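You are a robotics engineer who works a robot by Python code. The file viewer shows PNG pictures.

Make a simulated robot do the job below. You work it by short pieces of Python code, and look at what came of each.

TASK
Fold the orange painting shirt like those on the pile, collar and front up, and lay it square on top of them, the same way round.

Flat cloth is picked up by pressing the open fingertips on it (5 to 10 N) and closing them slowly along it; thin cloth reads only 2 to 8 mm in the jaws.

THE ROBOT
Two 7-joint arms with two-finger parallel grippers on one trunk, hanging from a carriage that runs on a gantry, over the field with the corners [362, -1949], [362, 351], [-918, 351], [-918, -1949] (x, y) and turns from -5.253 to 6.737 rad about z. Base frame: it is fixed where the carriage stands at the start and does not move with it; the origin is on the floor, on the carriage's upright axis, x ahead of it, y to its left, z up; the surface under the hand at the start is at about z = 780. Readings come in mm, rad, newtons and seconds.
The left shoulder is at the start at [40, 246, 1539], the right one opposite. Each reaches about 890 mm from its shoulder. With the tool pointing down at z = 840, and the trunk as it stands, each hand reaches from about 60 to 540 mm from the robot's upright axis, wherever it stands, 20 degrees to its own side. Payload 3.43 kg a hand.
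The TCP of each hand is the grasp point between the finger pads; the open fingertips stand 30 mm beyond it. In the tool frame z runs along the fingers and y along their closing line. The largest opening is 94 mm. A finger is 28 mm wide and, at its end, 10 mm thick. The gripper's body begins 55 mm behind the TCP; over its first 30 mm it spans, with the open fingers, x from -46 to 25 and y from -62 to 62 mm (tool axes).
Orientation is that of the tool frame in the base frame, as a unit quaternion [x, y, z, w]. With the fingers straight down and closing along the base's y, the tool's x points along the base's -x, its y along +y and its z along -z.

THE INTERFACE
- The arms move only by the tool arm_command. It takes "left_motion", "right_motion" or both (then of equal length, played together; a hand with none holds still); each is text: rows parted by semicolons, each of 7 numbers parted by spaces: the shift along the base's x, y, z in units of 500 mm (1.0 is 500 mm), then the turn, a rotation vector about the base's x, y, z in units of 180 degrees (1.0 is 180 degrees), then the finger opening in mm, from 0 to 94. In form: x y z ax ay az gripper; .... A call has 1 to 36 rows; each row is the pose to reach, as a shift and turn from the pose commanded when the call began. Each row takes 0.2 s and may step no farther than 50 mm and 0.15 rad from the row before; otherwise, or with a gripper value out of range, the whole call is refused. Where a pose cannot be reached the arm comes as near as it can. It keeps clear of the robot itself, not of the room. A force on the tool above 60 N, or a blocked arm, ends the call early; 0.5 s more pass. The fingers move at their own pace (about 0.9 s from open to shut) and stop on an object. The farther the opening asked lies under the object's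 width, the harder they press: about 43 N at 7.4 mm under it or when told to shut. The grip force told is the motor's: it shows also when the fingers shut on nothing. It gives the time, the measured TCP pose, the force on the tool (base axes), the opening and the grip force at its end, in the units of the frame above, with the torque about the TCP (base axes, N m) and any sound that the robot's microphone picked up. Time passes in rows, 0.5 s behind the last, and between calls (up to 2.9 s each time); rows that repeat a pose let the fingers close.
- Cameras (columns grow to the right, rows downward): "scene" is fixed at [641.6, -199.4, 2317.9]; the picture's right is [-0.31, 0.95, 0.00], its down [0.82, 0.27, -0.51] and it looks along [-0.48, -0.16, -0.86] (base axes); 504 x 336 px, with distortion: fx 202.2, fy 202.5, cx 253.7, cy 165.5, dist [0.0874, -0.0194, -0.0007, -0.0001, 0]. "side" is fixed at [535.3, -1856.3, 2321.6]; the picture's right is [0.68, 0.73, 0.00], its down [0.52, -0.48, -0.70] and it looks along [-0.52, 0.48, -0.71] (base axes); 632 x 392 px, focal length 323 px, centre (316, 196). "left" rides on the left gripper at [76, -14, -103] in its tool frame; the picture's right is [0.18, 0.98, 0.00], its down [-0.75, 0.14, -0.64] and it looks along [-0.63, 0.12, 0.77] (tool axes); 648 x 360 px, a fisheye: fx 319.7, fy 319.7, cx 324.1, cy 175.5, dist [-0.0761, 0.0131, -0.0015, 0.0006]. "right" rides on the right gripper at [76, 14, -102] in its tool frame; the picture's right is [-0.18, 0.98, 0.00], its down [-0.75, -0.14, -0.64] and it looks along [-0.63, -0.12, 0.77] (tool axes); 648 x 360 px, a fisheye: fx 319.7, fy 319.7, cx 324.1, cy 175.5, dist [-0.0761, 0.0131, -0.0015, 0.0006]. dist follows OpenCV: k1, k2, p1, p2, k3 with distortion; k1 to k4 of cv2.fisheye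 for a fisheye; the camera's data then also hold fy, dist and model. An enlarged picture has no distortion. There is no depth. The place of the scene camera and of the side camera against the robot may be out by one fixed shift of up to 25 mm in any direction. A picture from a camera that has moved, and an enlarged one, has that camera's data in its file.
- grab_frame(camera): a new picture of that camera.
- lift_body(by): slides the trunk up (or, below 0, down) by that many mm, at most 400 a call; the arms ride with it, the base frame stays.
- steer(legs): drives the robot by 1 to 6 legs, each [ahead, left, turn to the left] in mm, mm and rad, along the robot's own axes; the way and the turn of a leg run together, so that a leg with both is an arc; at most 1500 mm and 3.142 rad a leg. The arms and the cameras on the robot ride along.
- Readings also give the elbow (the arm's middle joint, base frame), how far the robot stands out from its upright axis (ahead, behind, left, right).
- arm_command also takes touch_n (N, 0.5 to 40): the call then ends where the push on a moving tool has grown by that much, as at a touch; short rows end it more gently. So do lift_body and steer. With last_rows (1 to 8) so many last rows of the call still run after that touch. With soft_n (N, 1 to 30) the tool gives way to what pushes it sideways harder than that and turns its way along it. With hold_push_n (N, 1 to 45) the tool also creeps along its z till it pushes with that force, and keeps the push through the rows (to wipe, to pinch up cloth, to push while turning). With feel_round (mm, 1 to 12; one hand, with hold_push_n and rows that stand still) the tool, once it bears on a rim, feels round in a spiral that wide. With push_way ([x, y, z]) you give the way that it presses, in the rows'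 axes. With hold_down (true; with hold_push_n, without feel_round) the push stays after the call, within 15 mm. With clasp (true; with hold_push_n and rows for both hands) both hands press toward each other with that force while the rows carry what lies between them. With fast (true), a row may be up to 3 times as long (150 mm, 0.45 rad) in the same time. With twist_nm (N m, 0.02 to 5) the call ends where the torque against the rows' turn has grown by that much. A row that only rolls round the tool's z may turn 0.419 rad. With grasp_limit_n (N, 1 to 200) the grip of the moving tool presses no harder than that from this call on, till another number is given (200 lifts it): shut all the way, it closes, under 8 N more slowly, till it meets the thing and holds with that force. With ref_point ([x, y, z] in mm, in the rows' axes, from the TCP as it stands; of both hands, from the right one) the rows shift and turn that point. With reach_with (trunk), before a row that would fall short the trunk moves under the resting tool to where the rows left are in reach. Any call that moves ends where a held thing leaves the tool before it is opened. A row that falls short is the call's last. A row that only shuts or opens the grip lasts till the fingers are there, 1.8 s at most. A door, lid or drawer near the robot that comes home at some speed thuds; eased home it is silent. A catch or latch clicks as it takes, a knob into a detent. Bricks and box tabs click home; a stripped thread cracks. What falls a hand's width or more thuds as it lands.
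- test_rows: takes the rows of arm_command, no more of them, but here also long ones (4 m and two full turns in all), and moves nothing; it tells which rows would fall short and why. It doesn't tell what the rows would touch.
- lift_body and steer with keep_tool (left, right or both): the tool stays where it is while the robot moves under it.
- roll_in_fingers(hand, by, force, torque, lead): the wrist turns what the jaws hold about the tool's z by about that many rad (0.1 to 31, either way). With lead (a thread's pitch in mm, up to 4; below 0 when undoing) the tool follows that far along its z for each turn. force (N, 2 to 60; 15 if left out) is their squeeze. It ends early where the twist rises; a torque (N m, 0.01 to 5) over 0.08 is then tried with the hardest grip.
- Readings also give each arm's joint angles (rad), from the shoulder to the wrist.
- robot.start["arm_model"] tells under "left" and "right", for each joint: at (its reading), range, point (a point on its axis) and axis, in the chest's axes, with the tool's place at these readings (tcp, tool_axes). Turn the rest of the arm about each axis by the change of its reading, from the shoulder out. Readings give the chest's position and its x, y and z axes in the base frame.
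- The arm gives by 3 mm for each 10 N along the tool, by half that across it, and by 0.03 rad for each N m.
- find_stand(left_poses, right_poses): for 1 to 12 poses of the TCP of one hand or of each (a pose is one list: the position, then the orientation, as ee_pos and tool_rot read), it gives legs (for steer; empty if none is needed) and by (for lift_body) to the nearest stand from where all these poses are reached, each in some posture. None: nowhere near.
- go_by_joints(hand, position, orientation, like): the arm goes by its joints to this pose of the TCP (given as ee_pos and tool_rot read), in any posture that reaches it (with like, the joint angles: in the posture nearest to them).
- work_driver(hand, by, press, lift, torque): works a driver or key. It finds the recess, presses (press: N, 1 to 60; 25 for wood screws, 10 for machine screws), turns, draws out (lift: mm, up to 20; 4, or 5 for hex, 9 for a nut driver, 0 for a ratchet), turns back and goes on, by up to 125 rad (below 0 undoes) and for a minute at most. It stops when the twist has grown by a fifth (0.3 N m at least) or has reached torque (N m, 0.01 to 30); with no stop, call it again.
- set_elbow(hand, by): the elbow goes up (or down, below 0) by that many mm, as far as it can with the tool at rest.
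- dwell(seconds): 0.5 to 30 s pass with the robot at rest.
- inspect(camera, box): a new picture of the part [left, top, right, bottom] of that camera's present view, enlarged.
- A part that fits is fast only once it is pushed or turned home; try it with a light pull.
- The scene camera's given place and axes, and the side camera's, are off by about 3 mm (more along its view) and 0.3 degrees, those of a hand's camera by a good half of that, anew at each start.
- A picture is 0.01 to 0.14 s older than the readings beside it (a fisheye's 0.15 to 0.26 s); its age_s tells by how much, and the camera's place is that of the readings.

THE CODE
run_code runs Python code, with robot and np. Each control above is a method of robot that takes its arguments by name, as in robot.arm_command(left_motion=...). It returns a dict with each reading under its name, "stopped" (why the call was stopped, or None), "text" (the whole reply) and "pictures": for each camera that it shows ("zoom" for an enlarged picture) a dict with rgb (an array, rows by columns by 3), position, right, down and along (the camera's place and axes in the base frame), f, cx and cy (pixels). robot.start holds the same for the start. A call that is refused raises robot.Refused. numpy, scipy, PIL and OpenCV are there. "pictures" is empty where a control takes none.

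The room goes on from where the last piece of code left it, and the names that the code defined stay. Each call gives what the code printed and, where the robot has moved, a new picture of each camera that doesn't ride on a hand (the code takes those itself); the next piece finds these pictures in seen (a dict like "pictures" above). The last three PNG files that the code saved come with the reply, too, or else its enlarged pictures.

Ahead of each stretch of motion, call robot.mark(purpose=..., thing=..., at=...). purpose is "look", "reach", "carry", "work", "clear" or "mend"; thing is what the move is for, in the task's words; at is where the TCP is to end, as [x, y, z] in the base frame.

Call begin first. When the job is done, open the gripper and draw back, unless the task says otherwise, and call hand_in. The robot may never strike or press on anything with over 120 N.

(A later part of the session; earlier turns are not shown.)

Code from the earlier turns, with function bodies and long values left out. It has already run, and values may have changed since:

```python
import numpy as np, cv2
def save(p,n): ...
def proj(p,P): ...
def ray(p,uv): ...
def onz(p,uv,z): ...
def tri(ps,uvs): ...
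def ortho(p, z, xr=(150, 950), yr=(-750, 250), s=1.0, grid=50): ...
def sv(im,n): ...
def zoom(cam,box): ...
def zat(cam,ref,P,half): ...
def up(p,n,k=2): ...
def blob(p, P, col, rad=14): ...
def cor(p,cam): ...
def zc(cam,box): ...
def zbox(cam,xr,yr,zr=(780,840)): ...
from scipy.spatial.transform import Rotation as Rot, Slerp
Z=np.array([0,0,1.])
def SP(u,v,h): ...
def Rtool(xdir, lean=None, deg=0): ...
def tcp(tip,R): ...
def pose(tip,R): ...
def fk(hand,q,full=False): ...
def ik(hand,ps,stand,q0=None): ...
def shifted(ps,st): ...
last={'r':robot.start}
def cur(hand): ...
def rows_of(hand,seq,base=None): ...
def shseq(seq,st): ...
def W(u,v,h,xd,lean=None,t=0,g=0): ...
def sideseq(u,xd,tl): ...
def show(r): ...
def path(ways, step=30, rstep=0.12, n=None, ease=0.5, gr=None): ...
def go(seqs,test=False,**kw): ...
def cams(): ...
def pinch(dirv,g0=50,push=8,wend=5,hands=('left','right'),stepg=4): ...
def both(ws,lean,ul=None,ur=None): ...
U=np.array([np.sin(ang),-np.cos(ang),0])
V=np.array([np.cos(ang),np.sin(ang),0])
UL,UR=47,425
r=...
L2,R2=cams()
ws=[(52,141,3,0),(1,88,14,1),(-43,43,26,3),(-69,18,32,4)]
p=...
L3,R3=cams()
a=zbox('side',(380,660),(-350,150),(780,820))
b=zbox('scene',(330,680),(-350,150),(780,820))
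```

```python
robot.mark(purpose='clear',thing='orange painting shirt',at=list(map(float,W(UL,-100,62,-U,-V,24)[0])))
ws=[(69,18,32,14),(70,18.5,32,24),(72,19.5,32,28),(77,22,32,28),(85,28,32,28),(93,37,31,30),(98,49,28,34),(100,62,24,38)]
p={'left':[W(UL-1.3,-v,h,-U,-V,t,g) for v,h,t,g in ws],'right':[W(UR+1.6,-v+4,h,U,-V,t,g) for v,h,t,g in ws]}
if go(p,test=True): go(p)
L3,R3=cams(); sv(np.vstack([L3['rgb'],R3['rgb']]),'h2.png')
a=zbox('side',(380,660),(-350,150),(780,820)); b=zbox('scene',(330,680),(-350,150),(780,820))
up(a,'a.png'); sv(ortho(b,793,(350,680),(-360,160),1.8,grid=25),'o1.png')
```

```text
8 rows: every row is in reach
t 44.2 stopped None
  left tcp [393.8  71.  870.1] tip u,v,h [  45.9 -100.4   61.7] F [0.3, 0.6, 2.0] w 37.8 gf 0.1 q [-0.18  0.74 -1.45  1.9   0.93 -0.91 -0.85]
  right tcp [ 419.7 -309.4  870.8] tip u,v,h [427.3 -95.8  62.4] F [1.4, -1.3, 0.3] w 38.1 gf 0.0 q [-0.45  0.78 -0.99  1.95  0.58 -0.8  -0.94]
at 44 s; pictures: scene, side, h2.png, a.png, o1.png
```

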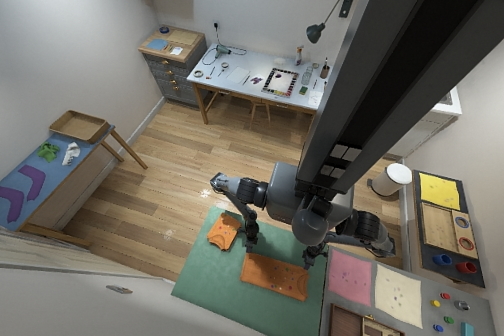

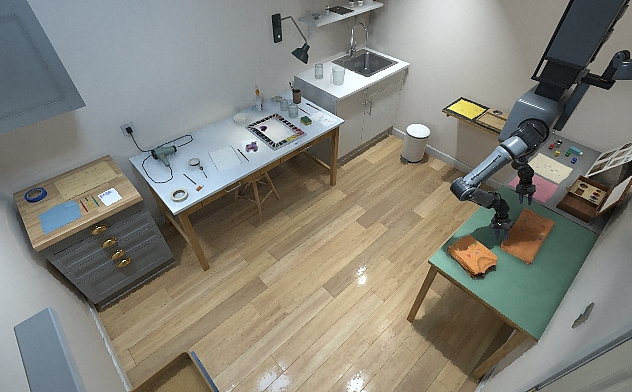

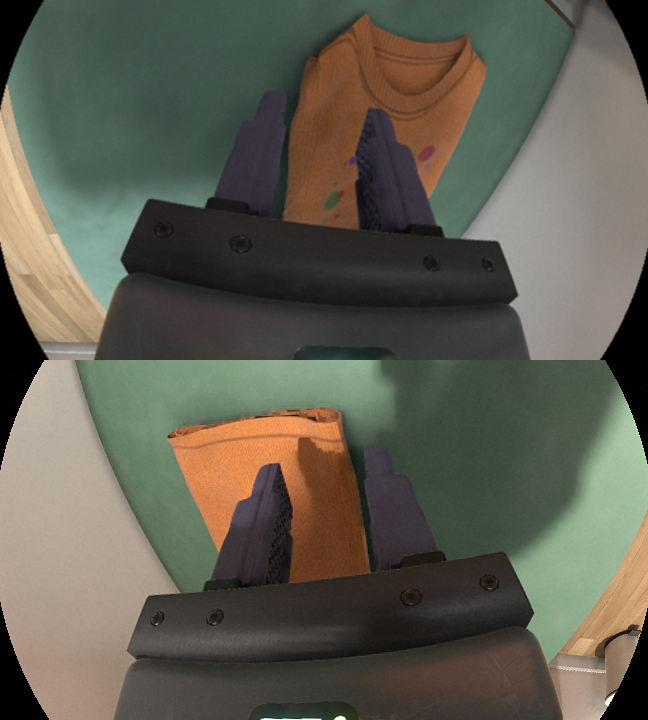

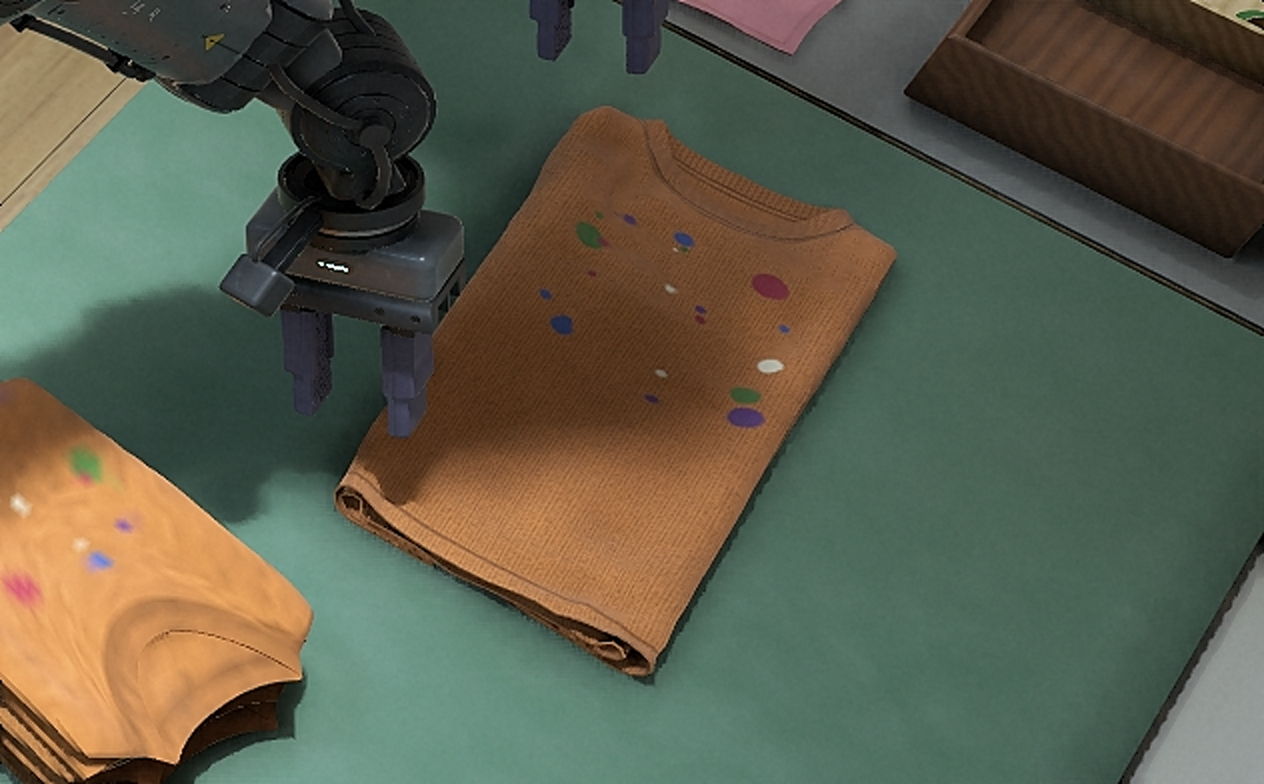

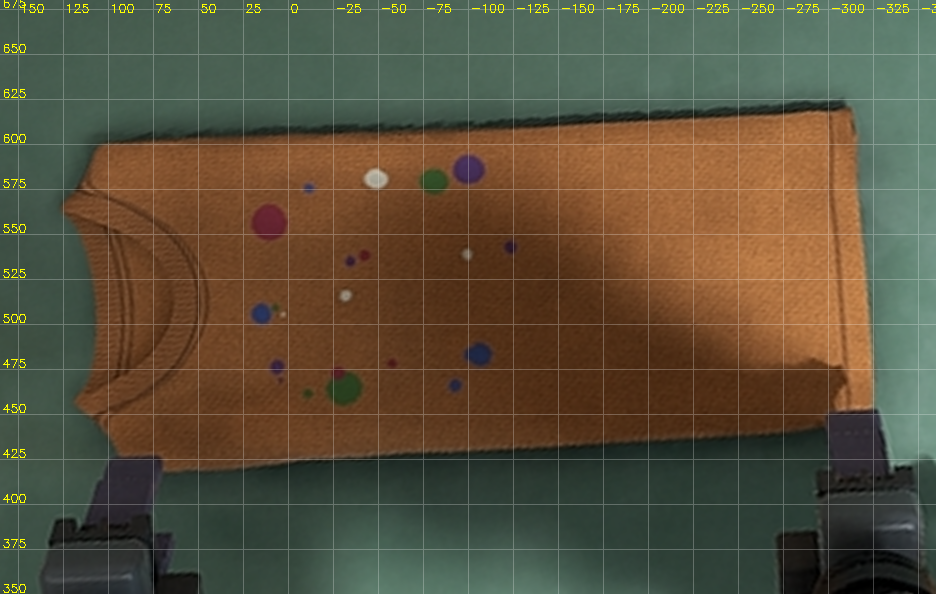

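```python
N0=np.array([504.,122.,0]); ang=np.radians(3.05)
U=np.array([np.sin(ang),-np.cos(ang),0]); V=np.array([np.cos(ang),np.sin(ang),0])
r=last['r']; print(r['robot x, y, heading'],r['chest position'],r['left_elbow'],r['right_elbow'],r['stands out'])
def pair(c,th,half=67,tilt=0,splay=0,g=0):
    # c: middle of the fingertips; th: direction of the collar (deg); tilt: hands lean away from the collar
    D=np.array([np.cos(np.radians(th)),np.sin(np.radians(th)),0]); Lf=np.cross(Z,D); out={}
    for hd,s in (('left',1),('right',-1)):
        R=Rtool(s*Lf,s*Lf,splay)
        if tilt: R=Rot.from_rotvec(np.cross(Z,-D)*np.radians(tilt))*R
        out[hd]=(tcp(np.asarray(c)+s*half*Lf,R),R,g)
    return out
def zipw(ps): return {hd:[p[hd] for p in ps] for hd in ('left','right')}
def as_from(seq,st):
    # poses as if the robot stood at st=(x,y,heading,dz) instead of where it is
    x0,y0,h0=last['r']['robot x, y, heading']; x,y,h,dz=st; Rb=Rot.from_euler('z',h0-h)
    return [(Rb.apply(np.array(P)-[x,y,dz])+[x0,y0,0],Rb*R,g) for P,R,g in seq]
TH0=93.05
for sp in (0,5):
  for st in ((247.6,-98.8,0,0),(260,-250,0.52,0),(300,-320,0.785,0),(340,-400,1.05,0),(355,-420,1.4,0)):
    rel=TH0-np.degrees(st[2])
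    c=SP(232,0,0)
    ws=zipw([pair(c+[0,0,70],TH0-rel/2,half=130,splay=sp,g=50),pair(c+[0,0,50],TH0,splay=sp,g=50),pair(c+[0,0,3],TH0,splay=sp,g=50),pair(c+[0,0,290],TH0,splay=sp),pair(c+[0,0,290],TH0-rel,splay=sp)])
    t=robot.test_rows(**{hd+'_motion':rows_of(hd,as_from(ws[hd],st)) for hd in ws})['text']
    print(sp,st,t)
```

```text
[247.6, -98.8, -0.003] [247.2, -100.2, 1478.8] [244.0, 351.0, 1211.0] [190.0, -565.0, 1237.0] [270.0, 130.0, 520.0, 550.0]
0 (247.6, -98.8, 0, 0) left hand would fall short: row 4, 5 (row 4: the arm would meet the other arm; short by 73.0 mm and 0.0 rad; another posture of the arm reaches the last pose; with reach_with the robot looks for a place from which the rows are in reach)
0 (260, -250, 0.52, 0) left hand would fall short: row 4, 5 (row 4: the arm would meet the robot's body; short by 34.0 mm and 0.0 rad; another posture of the arm reaches the last pose; with reach_with the robot looks for a place from which the rows are in reach)
0 (300, -320, 0.785, 0) every row is in reach
0 (340, -400, 1.05, 0) every row is in reach
0 (355, -420, 1.4, 0) every row is in reach
5 (247.6, -98.8, 0, 0) left hand would fall short: row 4, 5 (row 4: the arm would meet the other arm; short by 124.0 mm and 0.0 rad; another posture of the arm reaches the last pose; with reach_with the robot looks for a place from which the rows are in reach)
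5 (260, -250, 0.52, 0) left hand would fall short: row 5 (row 5: the arm would meet the robot's body; short by 73.0 mm and 1.117 rad; another posture of the arm reaches the last pose; with reach_with the robot looks for a place from which the rows are in reach)
5 (300, -320, 0.785, 0) every row is in reach
5 (340, -400, 1.05, 0) every row is in reach
5 (355, -420, 1.4, 0) every row is in reach
at 44 s; pictures: scene, side
```

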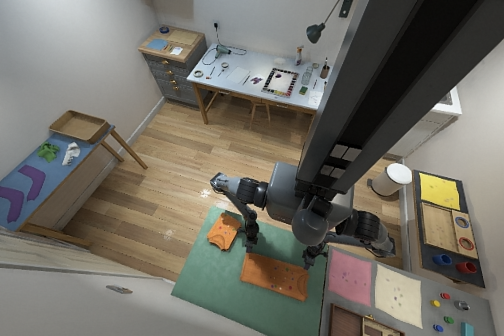

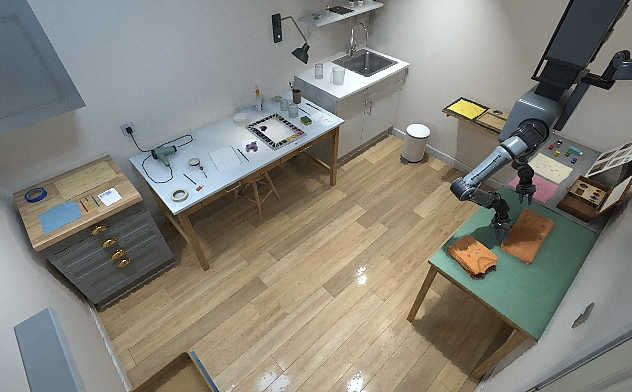

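```python
THP=-10.1; DP=np.array([np.cos(np.radians(THP)),np.sin(np.radians(THP)),0]); LP=np.cross(Z,DP)
F0=np.array([258.5,-500.,837.])   # middle of the pile's fold end, top
def PP(s,H,l=0): return F0+s*DP+H*Z+l*LP
lay=[(225,230,0),(185,152,4),(130,104,14),(80,60,25),(26,22,36),(-10,60,30),(-30,130,10)]
for dz in (0,60,110):
  st=(300,-320,0.785,dz); rel=TH0-45; c=SP(230,0,0)
  ws=zipw([pair(c+[0,0,70],TH0-rel/2,half=130,g=50),pair(c+[0,0,50],TH0,g=50),pair(c+[0,0,3],TH0,g=50),pair(c+[0,0,230],TH0),pair(c+[30,30,290],TH0-rel)])
  print(st,robot.test_rows(**{hd+'_motion':rows_of(hd,as_from(ws[hd],st)) for hd in ws})['text'])
  for back in (100,160,220):
    b=PP(-back,0); st=(b[0],b[1],np.radians(THP),dz)
    ws=zipw([pair(PP(225,150),THP,half=150)]+[pair(PP(s,H),THP,tilt=t) for s,H,t in lay])
    print('   ',back,robot.test_rows(**{hd+'_motion':rows_of(hd,as_from(ws[hd],st)) for hd in ws})['text'])
```

```text
(300, -320, 0.785, 0) every row is in reach
    100 left hand would fall short: row 5, 6, 7, 8 (row 5: the arm would meet the other arm; short by 61.0 mm and 0.175 rad; another posture of the arm reaches the last pose; with reach_with the robot looks for a place from which the rows are in reach)
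right hand would fall short: row 5, 6, 7, 8 (row 5: the arm would meet the other arm; short by 62.0 mm and 0.157 rad; another posture of the arm reaches the last pose; with reach_with the robot looks for a place from which the rows are in reach)
    160 every row is in reach
    220 every row is in reach
(300, -320, 0.785, 60) every row is in reach
    100 every row is in reach
    160 every row is in reach
    220 every row is in reach
(300, -320, 0.785, 110) every row is in reach
    100 every row is in reach
    160 every row is in reach
    220 every row is in reach
at 44 s; pictures: scene, side
```

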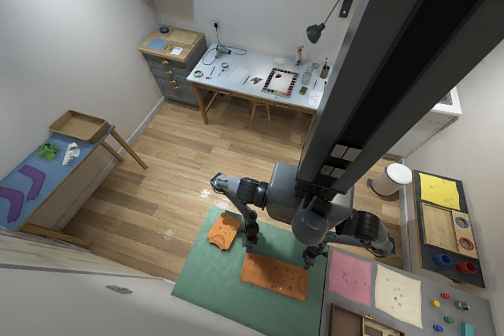

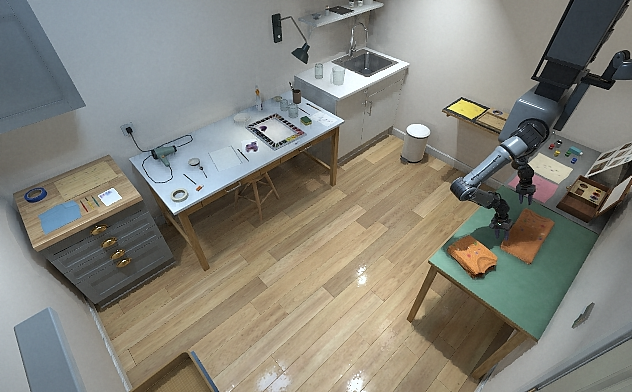

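```python
def leg_to(x,y,h):
    x0,y0,h0=last['r']['robot x, y, heading']; th=h-h0
    d=Rot.from_euler('z',-h0-th/2).apply([x-x0,y-y0,0])*((th/2)/np.sin(th/2) if abs(th)>1e-3 else 1)
    return [float(d[0]),float(d[1]),float(th)]
c=SP(230,0,0)
robot.mark(purpose='reach',thing='orange painting shirt',at=list(map(float,SP(230,-67,35))))
show(robot.lift_body(by=60))
lg=leg_to(300,-320,0.785); print(lg)
r=show(robot.steer(legs=[lg])); print(r['robot x, y, heading'],r['left_elbow'],r['right_elbow'])
p=path(zipw([pair(c+[-20,-30,85],TH0-12,half=105,g=54),pair(c+[0,0,48],TH0,g=60)]),step=32,rstep=0.11,ease=0.5,gr={'left':38,'right':38})
ok=go(p,test=True)
```

```text
t 45.5 stopped None
  left tcp [394.   71.2 929.5] tip u,v,h [  44.9 -100.2  121.2] F [0.4, 1.3, 2.1] w 37.8 gf 0.1 q [-0.16  0.74 -1.47  1.9   0.93 -0.91 -0.84]
  right tcp [ 419.7 -309.2  929.7] tip u,v,h [426.3 -94.8 121.3] F [0.0, 0.6, 0.2] w 38.1 gf 0.0 q [-0.45  0.77 -0.98  1.94  0.58 -0.79 -0.94]
[-36.80173233523465, -230.39073901760523, 0.788]
t 48.1 stopped None
  left tcp [281.  -92.2 929.8] tip u,v,h [ 193.4 -225.3  121.5] F [-0.6, -0.3, 0.0] w 37.8 gf 0.1 q [-0.16  0.74 -1.47  1.9   0.93 -0.91 -0.84]
  right tcp [ 567.9 -343.3  930.5] tip u,v,h [459.6  47.8 122.1] F [1.0, 0.0, -0.3] w 38.1 gf 0.1 q [-0.45  0.77 -0.98  1.95  0.57 -0.8  -0.94]
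[300.5, -319.2, 0.784] [-21.0, 2.0, 1271.0] [586.0, -687.0, 1297.0]
11 rows: every row is in reach
at 48 s; pictures: scene, side
```

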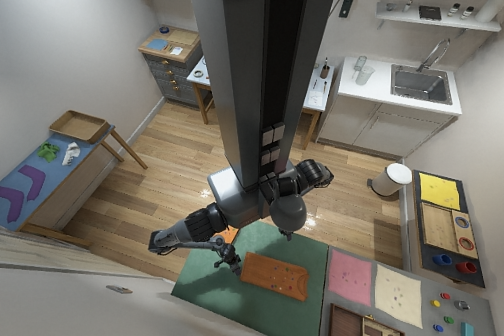

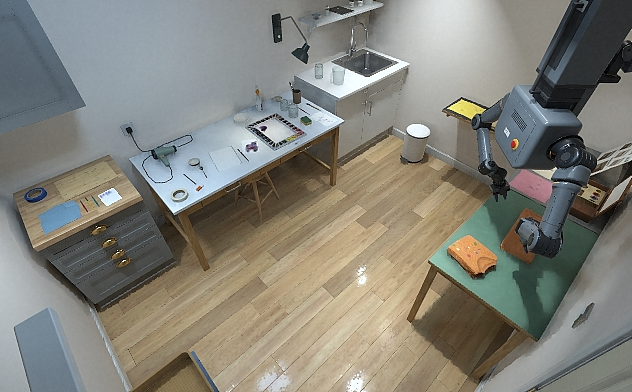

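```python
def elbows(seqs,st=None):
    r=last['r']; x,y,h=r['robot x, y, heading']; st=st or (x,y,h,r['chest position'][2])
    for hd,s in seqs.items():
        q=np.array(r[hd+'_joint angles']); E=[]
        for P,R,g in s:
            q,e=ik(hd,list(P)+list(R.as_quat()),st,q)
            E.append(Rot.from_euler('z',st[2]).apply(fk(hd,q,True)[2][3])+[st[0],st[1],st[3]])
        print(hd,np.round(E[::2]).tolist(),np.round(E[-1]),q.round(2))
elbows(p)
up(zoom('side',[520,250,632,392]),'a.png',1.5)
```

```text
left [[-24.0, -14.0, 1269.0], [-12.0, -29.0, 1256.0], [4.0, -61.0, 1240.0], [36.0, -113.0, 1221.0], [81.0, -123.0, 1208.0], [121.0, -106.0, 1201.0]] [ 121. -106. 1201.] [-0.11  0.16 -0.78  1.42 -0.09 -1.22  0.15]
right [[615.0, -670.0, 1292.0], [635.0, -635.0, 1276.0], [625.0, -577.0, 1243.0], [609.0, -499.0, 1218.0], [609.0, -440.0, 1217.0], [613.0, -401.0, 1224.0]] [ 613. -401. 1224.] [ 0.32  0.17 -0.95  1.1  -0.74 -1.03 -0.83]
at 48 s; pictures: a.png
```

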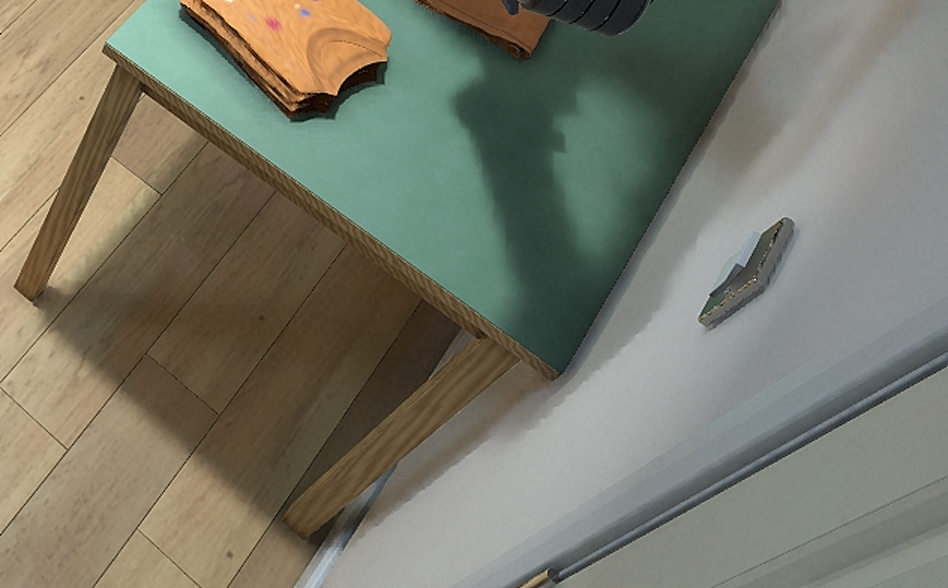

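```python
r=go(p); print(r['left_elbow'],r['right_elbow'],r['stands out'])
L4,R4=cams(); sv(np.vstack([L4['rgb'],R4['rgb']]),'h2.png')
def mk(im,pts,xr,yr,s):
    for P in pts: cv2.circle(im,(int((yr[1]-P[1])*s),int((xr[1]-P[0])*s)),4,(255,0,0),-1)
    return im
xr,yr=(380,660),(-350,150); pts=[SP(230+a,b,0) for a in (-35,35) for b in (-67,67)]
sv(np.vstack([mk(ortho(L4,791,xr,yr,1.8,grid=25),pts,xr,yr,1.8),mk(ortho(R4,791,xr,yr,1.8,grid=25),pts,xr,yr,1.8)]),'o1.png')
```

```text
t 50.8 stopped None
  left tcp [ 449.6 -111.7  859.6] tip u,v,h [230.5 -66.9  48.6] F [-0.4, 0.9, 1.4] w 58.9 gf 0.0 q [-0.21  0.03 -0.68  1.4   0.3  -1.21 -0.34]
  right tcp [ 583.2 -104.4  859.1] tip u,v,h [230.4  67.   48.1] F [1.2, -1.4, 1.6] w 60.2 gf 0.0 q [ 0.2   0.13 -0.78  1.14 -0.58 -1.13 -1.11]
[128.0, -154.0, 1202.0] [581.0, -416.0, 1212.0] [420.0, 90.0, 320.0, 350.0]
at 51 s; pictures: scene, side, h2.png, o1.png
```

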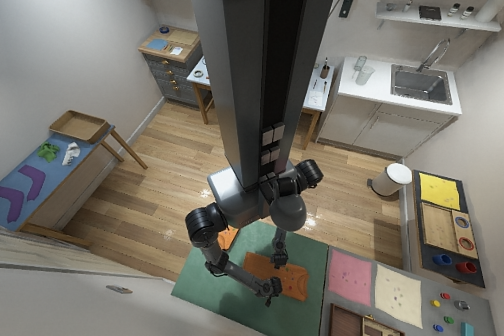

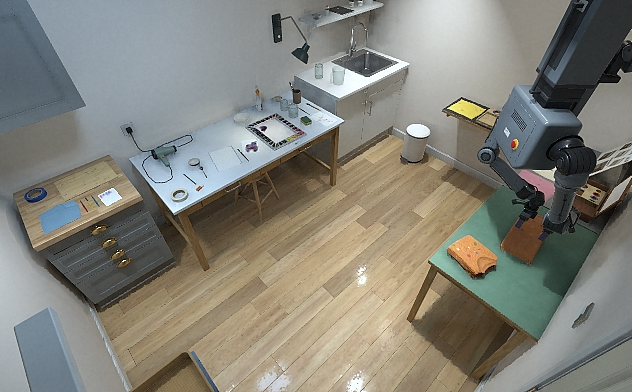

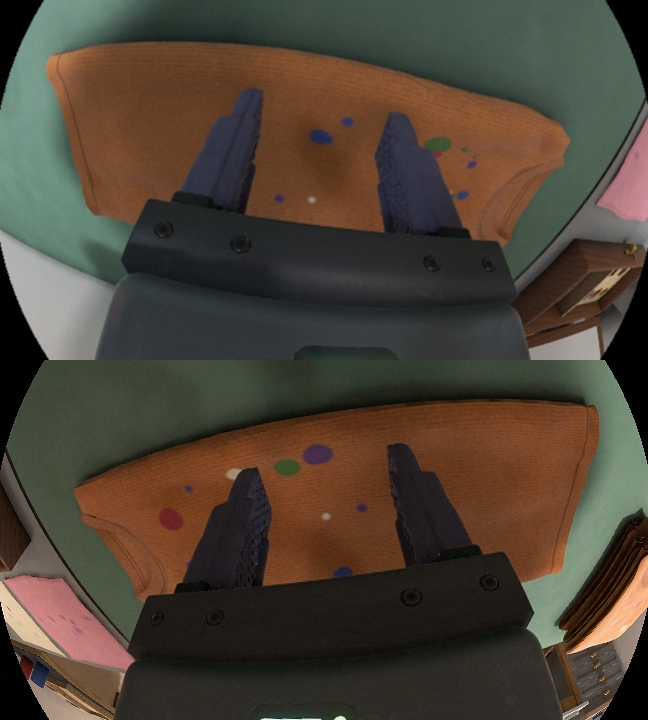

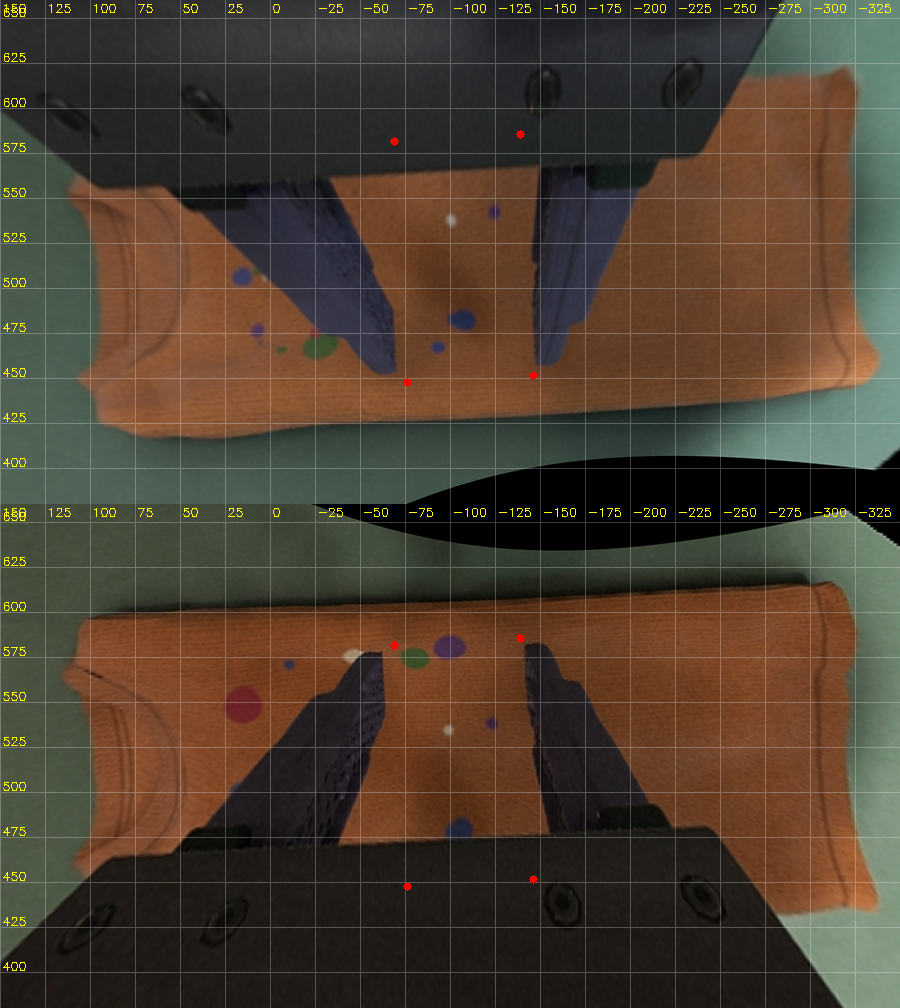

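```python
p=path(zipw([pair(c+[0,0,6.5],TH0,g=60)]),n=4,ease=0.8)
go(p)
p={hd:[(*cur(hd),60)]*6 for hd in ('left','right')}
r=go(p,hold_push_n=9)
if min(r['left_ft_force'][2],r['right_ft_force'][2])>6:
    robot.mark(purpose='work',thing='orange painting shirt',at=list(map(float,SP(230,-67,33))))
    r=pinch(np.zeros(3),g0=60,push=9)
L2,R2=cams()
a=zoom('left',[200,20,440,200]); b=zoom('right',[210,20,450,200])
sv(np.hstack([a['rgb'],b['rgb']]),'h.png'); sv(np.vstack([L2['rgb'],R2['rgb']]),'h2.png')
```

```text
t 52.1 stopped None
  left tcp [ 449.2 -110.9  817. ] tip u,v,h [229.6 -67.    6. ] F [-0.2, 0.6, 2.7] w 58.9 gf 0.1 q [-0.17 -0.02 -0.63  1.21  0.25 -1.07 -0.33]
  right tcp [ 583.7 -104.4  818.2] tip u,v,h [230.3  67.5   7.2] F [0.7, -0.1, 3.2] w 60.2 gf 0.0 q [ 0.26  0.09 -0.87  0.93 -0.48 -0.98 -1.16]
t 54.0 stopped None
  left tcp [ 449.3 -110.8  814.7] tip u,v,h [229.5 -66.9   3.7] F [-0.4, 0.7, 8.1] w 58.9 gf 0.1 q [-0.17 -0.02 -0.63  1.2   0.25 -1.07 -0.33]
  right tcp [ 583.4 -103.5  814.8] tip u,v,h [229.4  67.2   3.8] F [-0.7, -0.9, 8.2] w 59.8 gf 0.1 q [ 0.27  0.08 -0.87  0.91 -0.47 -0.97 -1.17]
t 57.7 stopped None
  left tcp [ 450.7 -110.6  815.4] tip u,v,h [229.3 -65.4   4.4] F [0.5, 1.2, 9.0] w 7.7 gf 37.7 q [-0.17 -0.02 -0.63  1.2   0.25 -1.06 -0.32]
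  right tcp [ 583.2 -102.3  814.9] tip u,v,h [228.   67.2   3.9] F [-1.4, -0.3, 8.7] w 6.7 gf 37.3 q [ 0.27  0.09 -0.88  0.91 -0.46 -0.96 -1.17]
at 58 s; pictures: scene, side, h.png, h2.png
```

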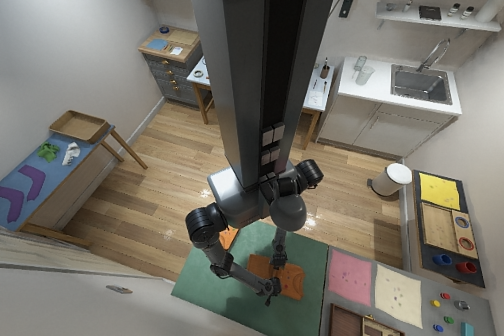

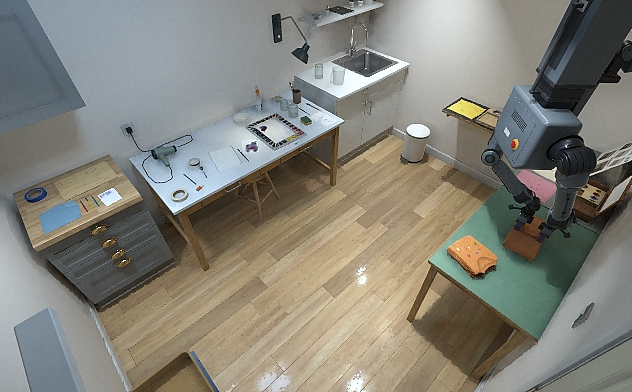

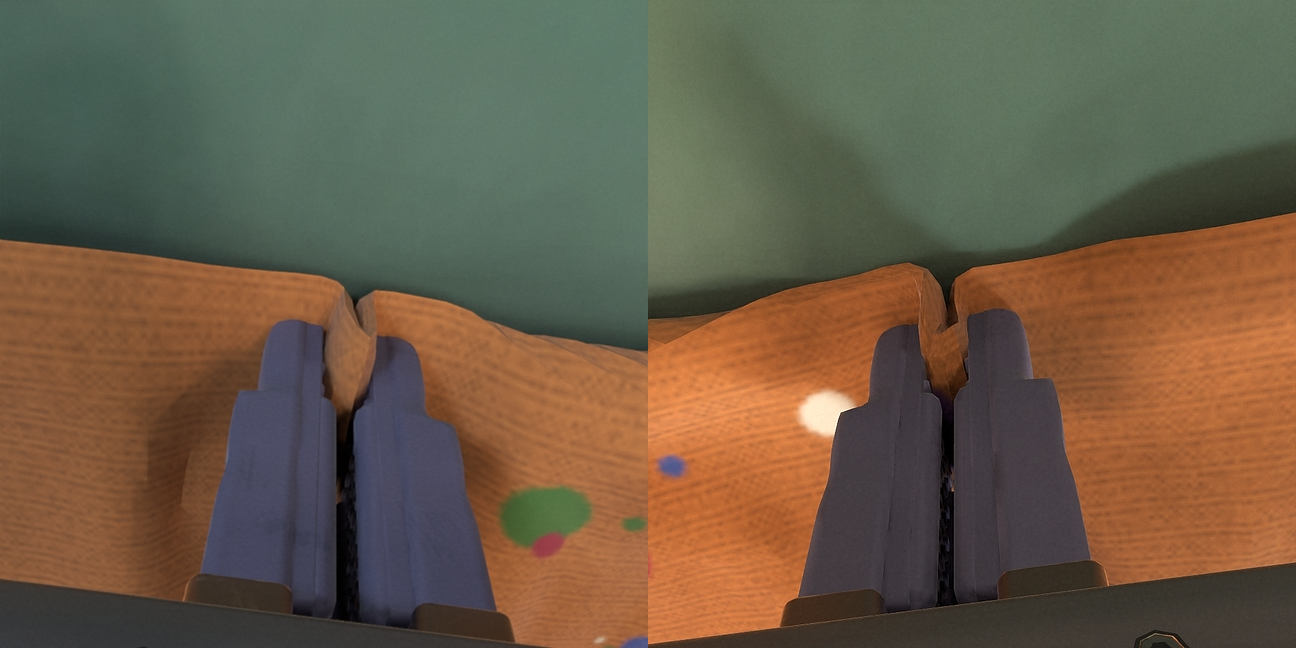

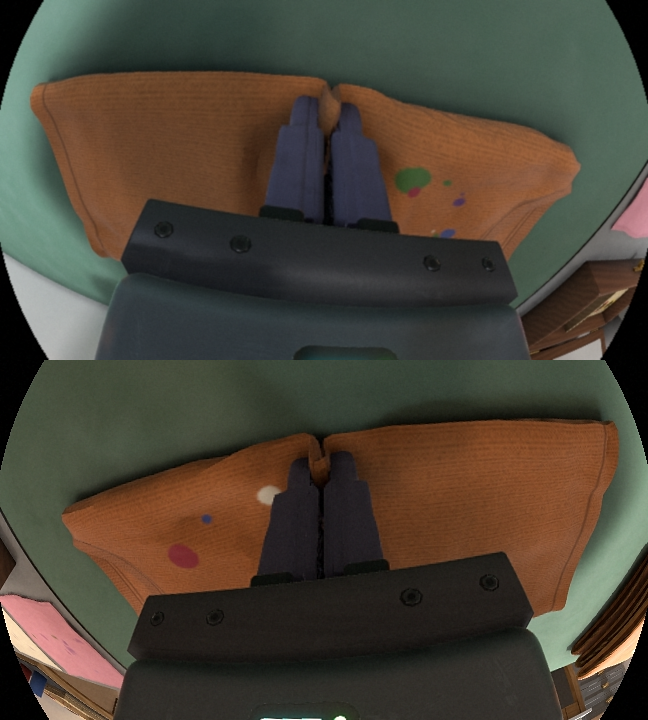

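```python
c=SP(228.7,0.8,0)
robot.mark(purpose='carry',thing='orange painting shirt',at=list(map(float,c-135*U+[0,0,315]-67*V)))
ws=[(-7,24),(-48,82),(-98,150),(-130,210),(-136,250),(-132,288)]
p=path(zipw([pair(c+a*U+[0,0,h],TH0,half=67) for a,h in ws]),step=20,ease=0.6)
if go(p,test=True): 
    elbows(p); r=go(p); print(r['left_elbow'],r['right_elbow'])
L3,R3=cams(); sv(np.vstack([L3['rgb'],R3['rgb']]),'h2.png')
a=zbox('side',(400,640),(-80,120),(780,1100)); b=zbox('scene',(400,640),(-80,120),(780,1100))
up(a,'a.png'); up(b,'b.png')
```

```text
22 rows: every row is in reach
left [[140.0, -131.0, 1200.0], [130.0, -98.0, 1201.0], [123.0, -75.0, 1203.0], [119.0, -60.0, 1206.0], [116.0, -69.0, 1205.0], [117.0, -103.0, 1202.0], [123.0, -136.0, 1201.0], [123.0, -147.0, 1202.0], [117.0, -130.0, 1202.0], [113.0, -105.0, 1202.0], [112.0, -91.0, 1203.0]] [ 112.  -87. 1203.] [-0.11  0.2  -0.5   2.08  0.36 -1.91 -0.56]
right [[591.0, -388.0, 1220.0], [603.0, -384.0, 1225.0], [609.0, -376.0, 1229.0], [607.0, -363.0, 1232.0], [599.0, -350.0, 1234.0], [584.0, -337.0, 1235.0], [564.0, -325.0, 1236.0], [544.0, -316.0, 1236.0], [526.0, -318.0, 1234.0], [520.0, -323.0, 1231.0], [525.0, -325.0, 1230.0]] [ 527. -325. 1230.] [ 0.28 -0.19 -0.64  1.48  0.09 -1.82 -1.83]
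t 67.4 stopped None
  left tcp [ 442.3   21.3 1096.4] tip u,v,h [ 97.3 -67.  285.4] F [1.5, 0.4, 1.7] w 7.0 gf 35.8 q [ 1.26  0.6  -1.81  2.   -1.3  -0.4   2.21]
  right tcp [ 577.4   27.  1095.3] tip u,v,h [ 99.   68.3 284.3] F [1.4, 0.4, -1.6] w 6.7 gf 36.7 q [ 1.37 -0.03 -1.88  1.3  -1.23 -0.11  0.5 ]
[234.0, 200.0, 1441.0] [706.0, -204.0, 1463.0]
at 68 s; pictures: scene, side, h2.png, a.png, b.png
```

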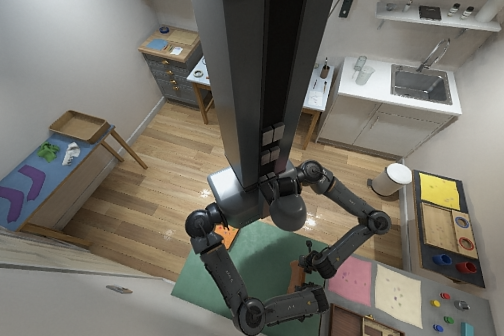

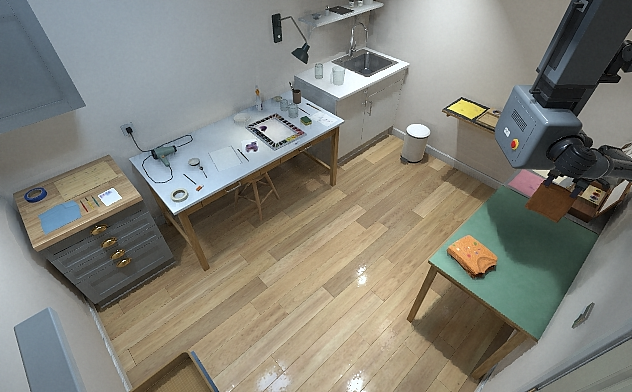

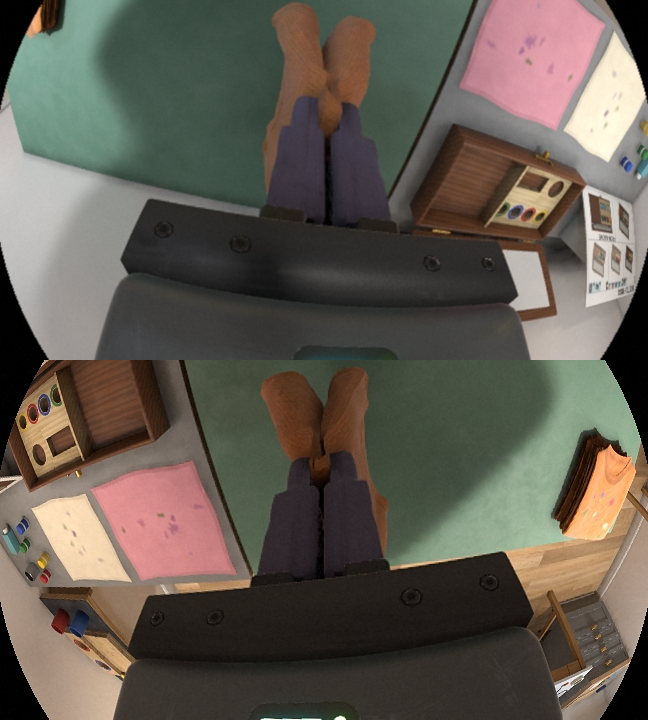

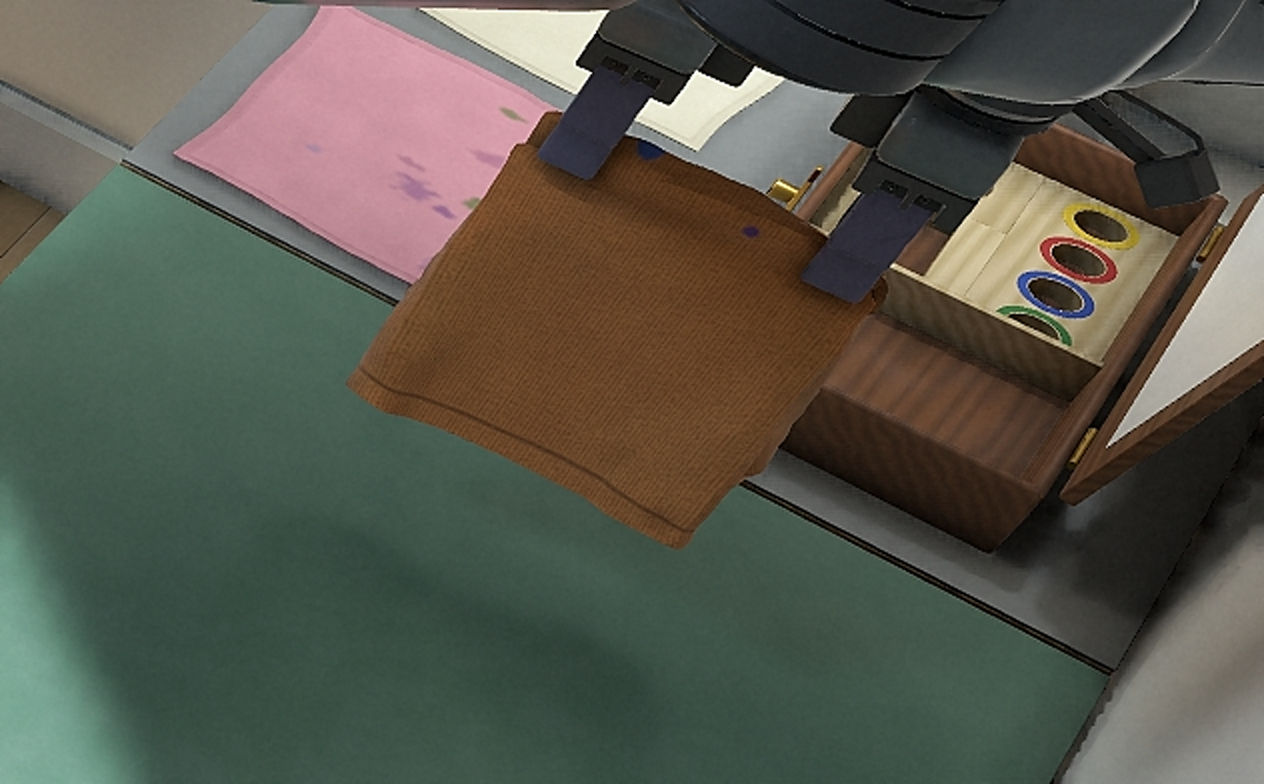

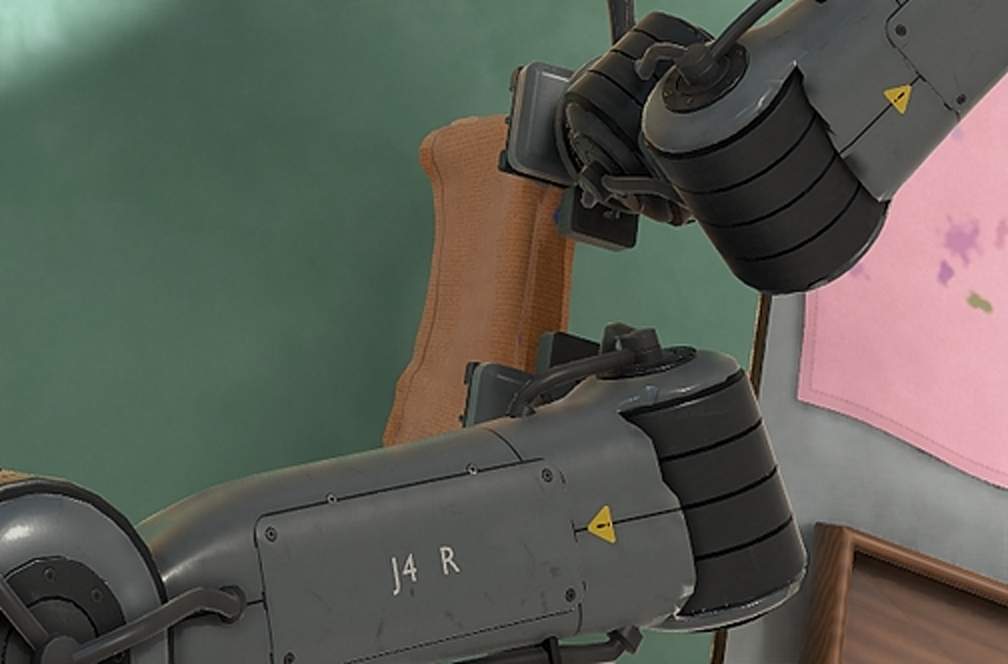

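```python
lay=[(228,215,0),(188,155,4),(132,106,14),(80,61,25),(26,22,36),(-10,60,30),(-30,130,10)]
for back in (150,180,210):
    b=PP(-back,0); st=(b[0],b[1],np.radians(THP),0)
    ws=zipw([pair(PP(228,228),THP)]+[pair(PP(s,H),THP,tilt=t) for s,H,t in lay])
    print('   ',back,robot.test_rows(**{hd+'_motion':rows_of(hd,as_from(ws[hd],st)) for hd in ws})['text'])
print(last['r']['stands out'],last['r']['chest position'])
a=zoom('left',[240,0,410,140]); b=zoom('right',[230,0,400,140]); sv(np.hstack([a['rgb'],b['rgb']]),'h.png')
```

```text
150 every row is in reach
    180 every row is in reach
    210 every row is in reach
[510.0, 90.0, 480.0, 310.0] [298.5, -317.7, 1540.1]
at 68 s; pictures: scene, side, h.png
```

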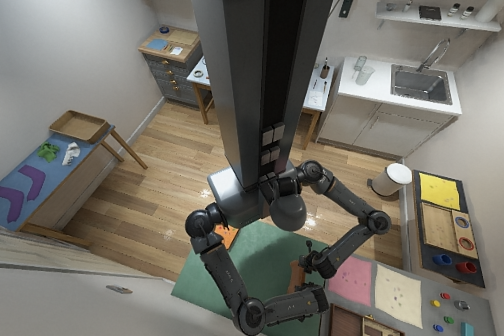

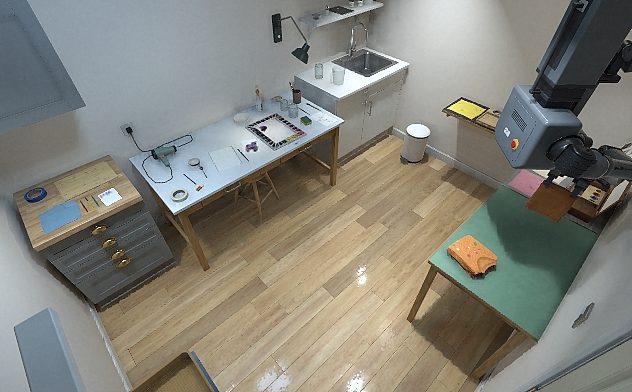

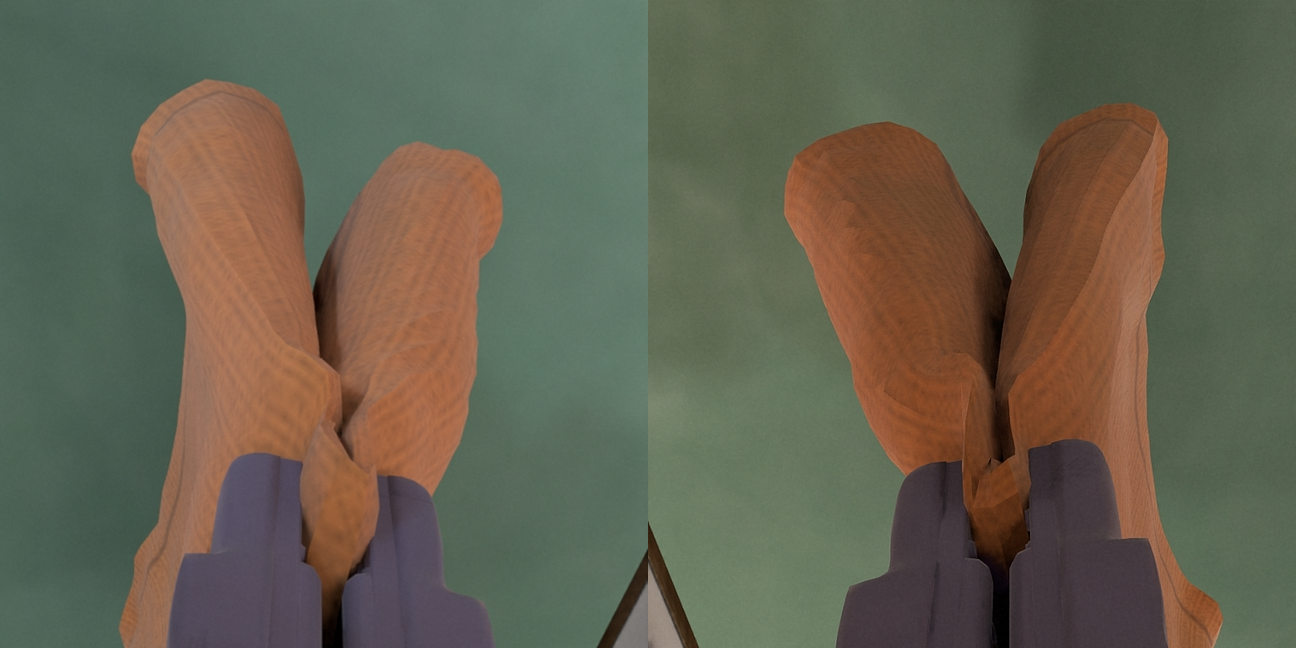

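```python
b=PP(-160,0)
tgt=pair(PP(275,218),THP)
robot.mark(purpose='carry',thing='orange painting shirt',at=list(map(float,tgt['left'][0])))
lg=leg_to(b[0],b[1],np.radians(THP)); print(lg)
r=show(robot.steer(legs=[lg])); print(r['robot x, y, heading'],r['left_elbow'],r['right_elbow'])
def pairstate():
    tl=cur('left')[0]+30*cur('left')[1].apply([0,0,1]); tr=cur('right')[0]+30*cur('right')[1].apply([0,0,1])
    c=(tl+tr)/2; d=tl-tr; return c,np.degrees(np.arctan2(d[1],d[0]))-90,np.linalg.norm(d)/2
c0,th0,hf=pairstate(); print(c0,th0,hf)
n=14; s=np.arange(1,n+1)/n; s=0.3*s+0.7*(3*s**2-2*s**3)
p=zipw([pair(c0+(PP(275,218)-c0)*k,th0+(THP-th0)*k,half=67.3) for k in s])
ok=go(p,test=True)
L3,R3=cams(); sv(np.vstack([L3['rgb'],R3['rgb']]),'h2.png')
```

```text
[-245.56819211021568, -88.98292525682966, -0.9622782544514273]
t 70.8 stopped None
  left tcp [ 458.3 -392.7 1096. ] tip u,v,h [511.5 -73.1 285. ] F [0.9, 1.0, 1.8] w 7.0 gf 35.5 q [ 1.26  0.6  -1.81  2.   -1.3  -0.4   2.22]
  right tcp [ 540.9 -499.8 1095.2] tip u,v,h [623.    3.6 284.2] F [0.8, -0.7, -0.4] w 6.4 gf 36.6 q [ 1.37 -0.03 -1.88  1.3  -1.23 -0.11  0.5 ]
[102.3, -472.2, -0.171] [485.0, -120.0, 1441.0] [427.0, -739.0, 1463.0]
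[ 499.47961968 -446.29160889 1065.60041997] 37.56142736519314 67.6404256299019
14 rows: every row is in reach
at 73 s; pictures: scene, side, h2.png
```

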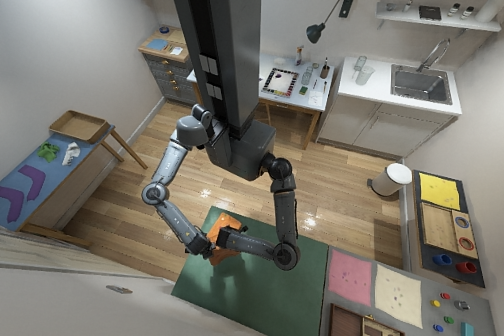

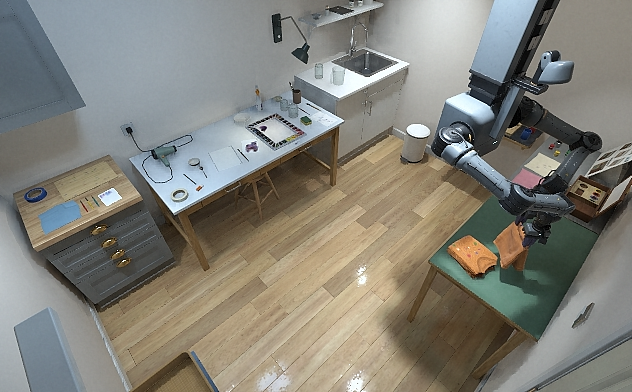

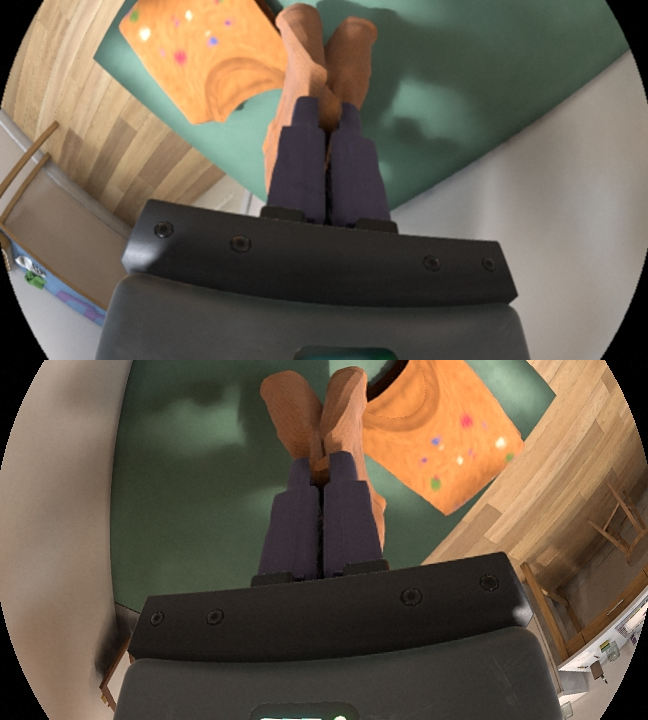

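```python
r=go(p); print(r['left_elbow'],r['right_elbow'],pairstate())
L5,R5=cams(); sv(np.vstack([L5['rgb'],R5['rgb']]),'h2.png')
def orthoP(p,z,sr=(-30,300),lr=(-130,130),k=2.2):
    ss=np.arange(sr[1],sr[0],-1/k); ls=np.arange(lr[1],lr[0],-1/k); S,Lm=np.meshgrid(ss,ls,indexing='ij')
    P=F0+S[...,None]*DP+Lm[...,None]*LP; P[...,2]=z
    uv=proj(p,P).astype(np.float32); im=np.ascontiguousarray(cv2.remap(p['rgb'],uv[...,0],uv[...,1],cv2.INTER_CUBIC)); ov=im.copy()
    for s in range(-20,sr[1],20): cv2.line(ov,(0,int((sr[1]-s)*k)),(im.shape[1],int((sr[1]-s)*k)),(255,255,255),1); cv2.putText(im,str(s),(2,int((sr[1]-s)*k)-2),0,0.4,(0,0,255),1)
    for l in range(-120,121,20): cv2.line(ov,(int((lr[1]-l)*k),0),(int((lr[1]-l)*k),im.shape[0]),(255,255,255),1); cv2.putText(im,str(l),(int((lr[1]-l)*k)+2,12),0,0.4,(0,0,255),1)
    return cv2.addWeighted(ov,0.25,im,0.75,0)
sv(np.hstack([orthoP(L5,835),orthoP(R5,835)]),'o1.png')
A5=zbox('side',(240,620),(-660,-400),(780,1080)); up(A5,'a.png')
```

```text
t 79.2 stopped None
  left tcp [ 541.4 -482.1 1085.3] tip u,v,h [605.3   5.1 274.3] F [-0.5, 1.0, 2.2] w 6.7 gf 33.9 q [ 1.39  0.29 -1.93  1.57 -1.16 -0.17  1.27]
  right tcp [ 517.6 -614.5 1085.4] tip u,v,h [736.3 -25.6 274.4] F [0.5, 0.6, -0.4] w 6.4 gf 35.9 q [ 1.27  0.33 -1.76  1.56 -1.28 -0.28  1.21]
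[513.0, -224.0, 1469.0] [391.1, -854.0, 1438.0] (array([ 529.43100689, -548.35772401, 1055.35021011]), np.float64(-10.134875906097847), np.float64(67.27658357748284))
at 81 s; pictures: scene, side, h2.png, o1.png, a.png
```

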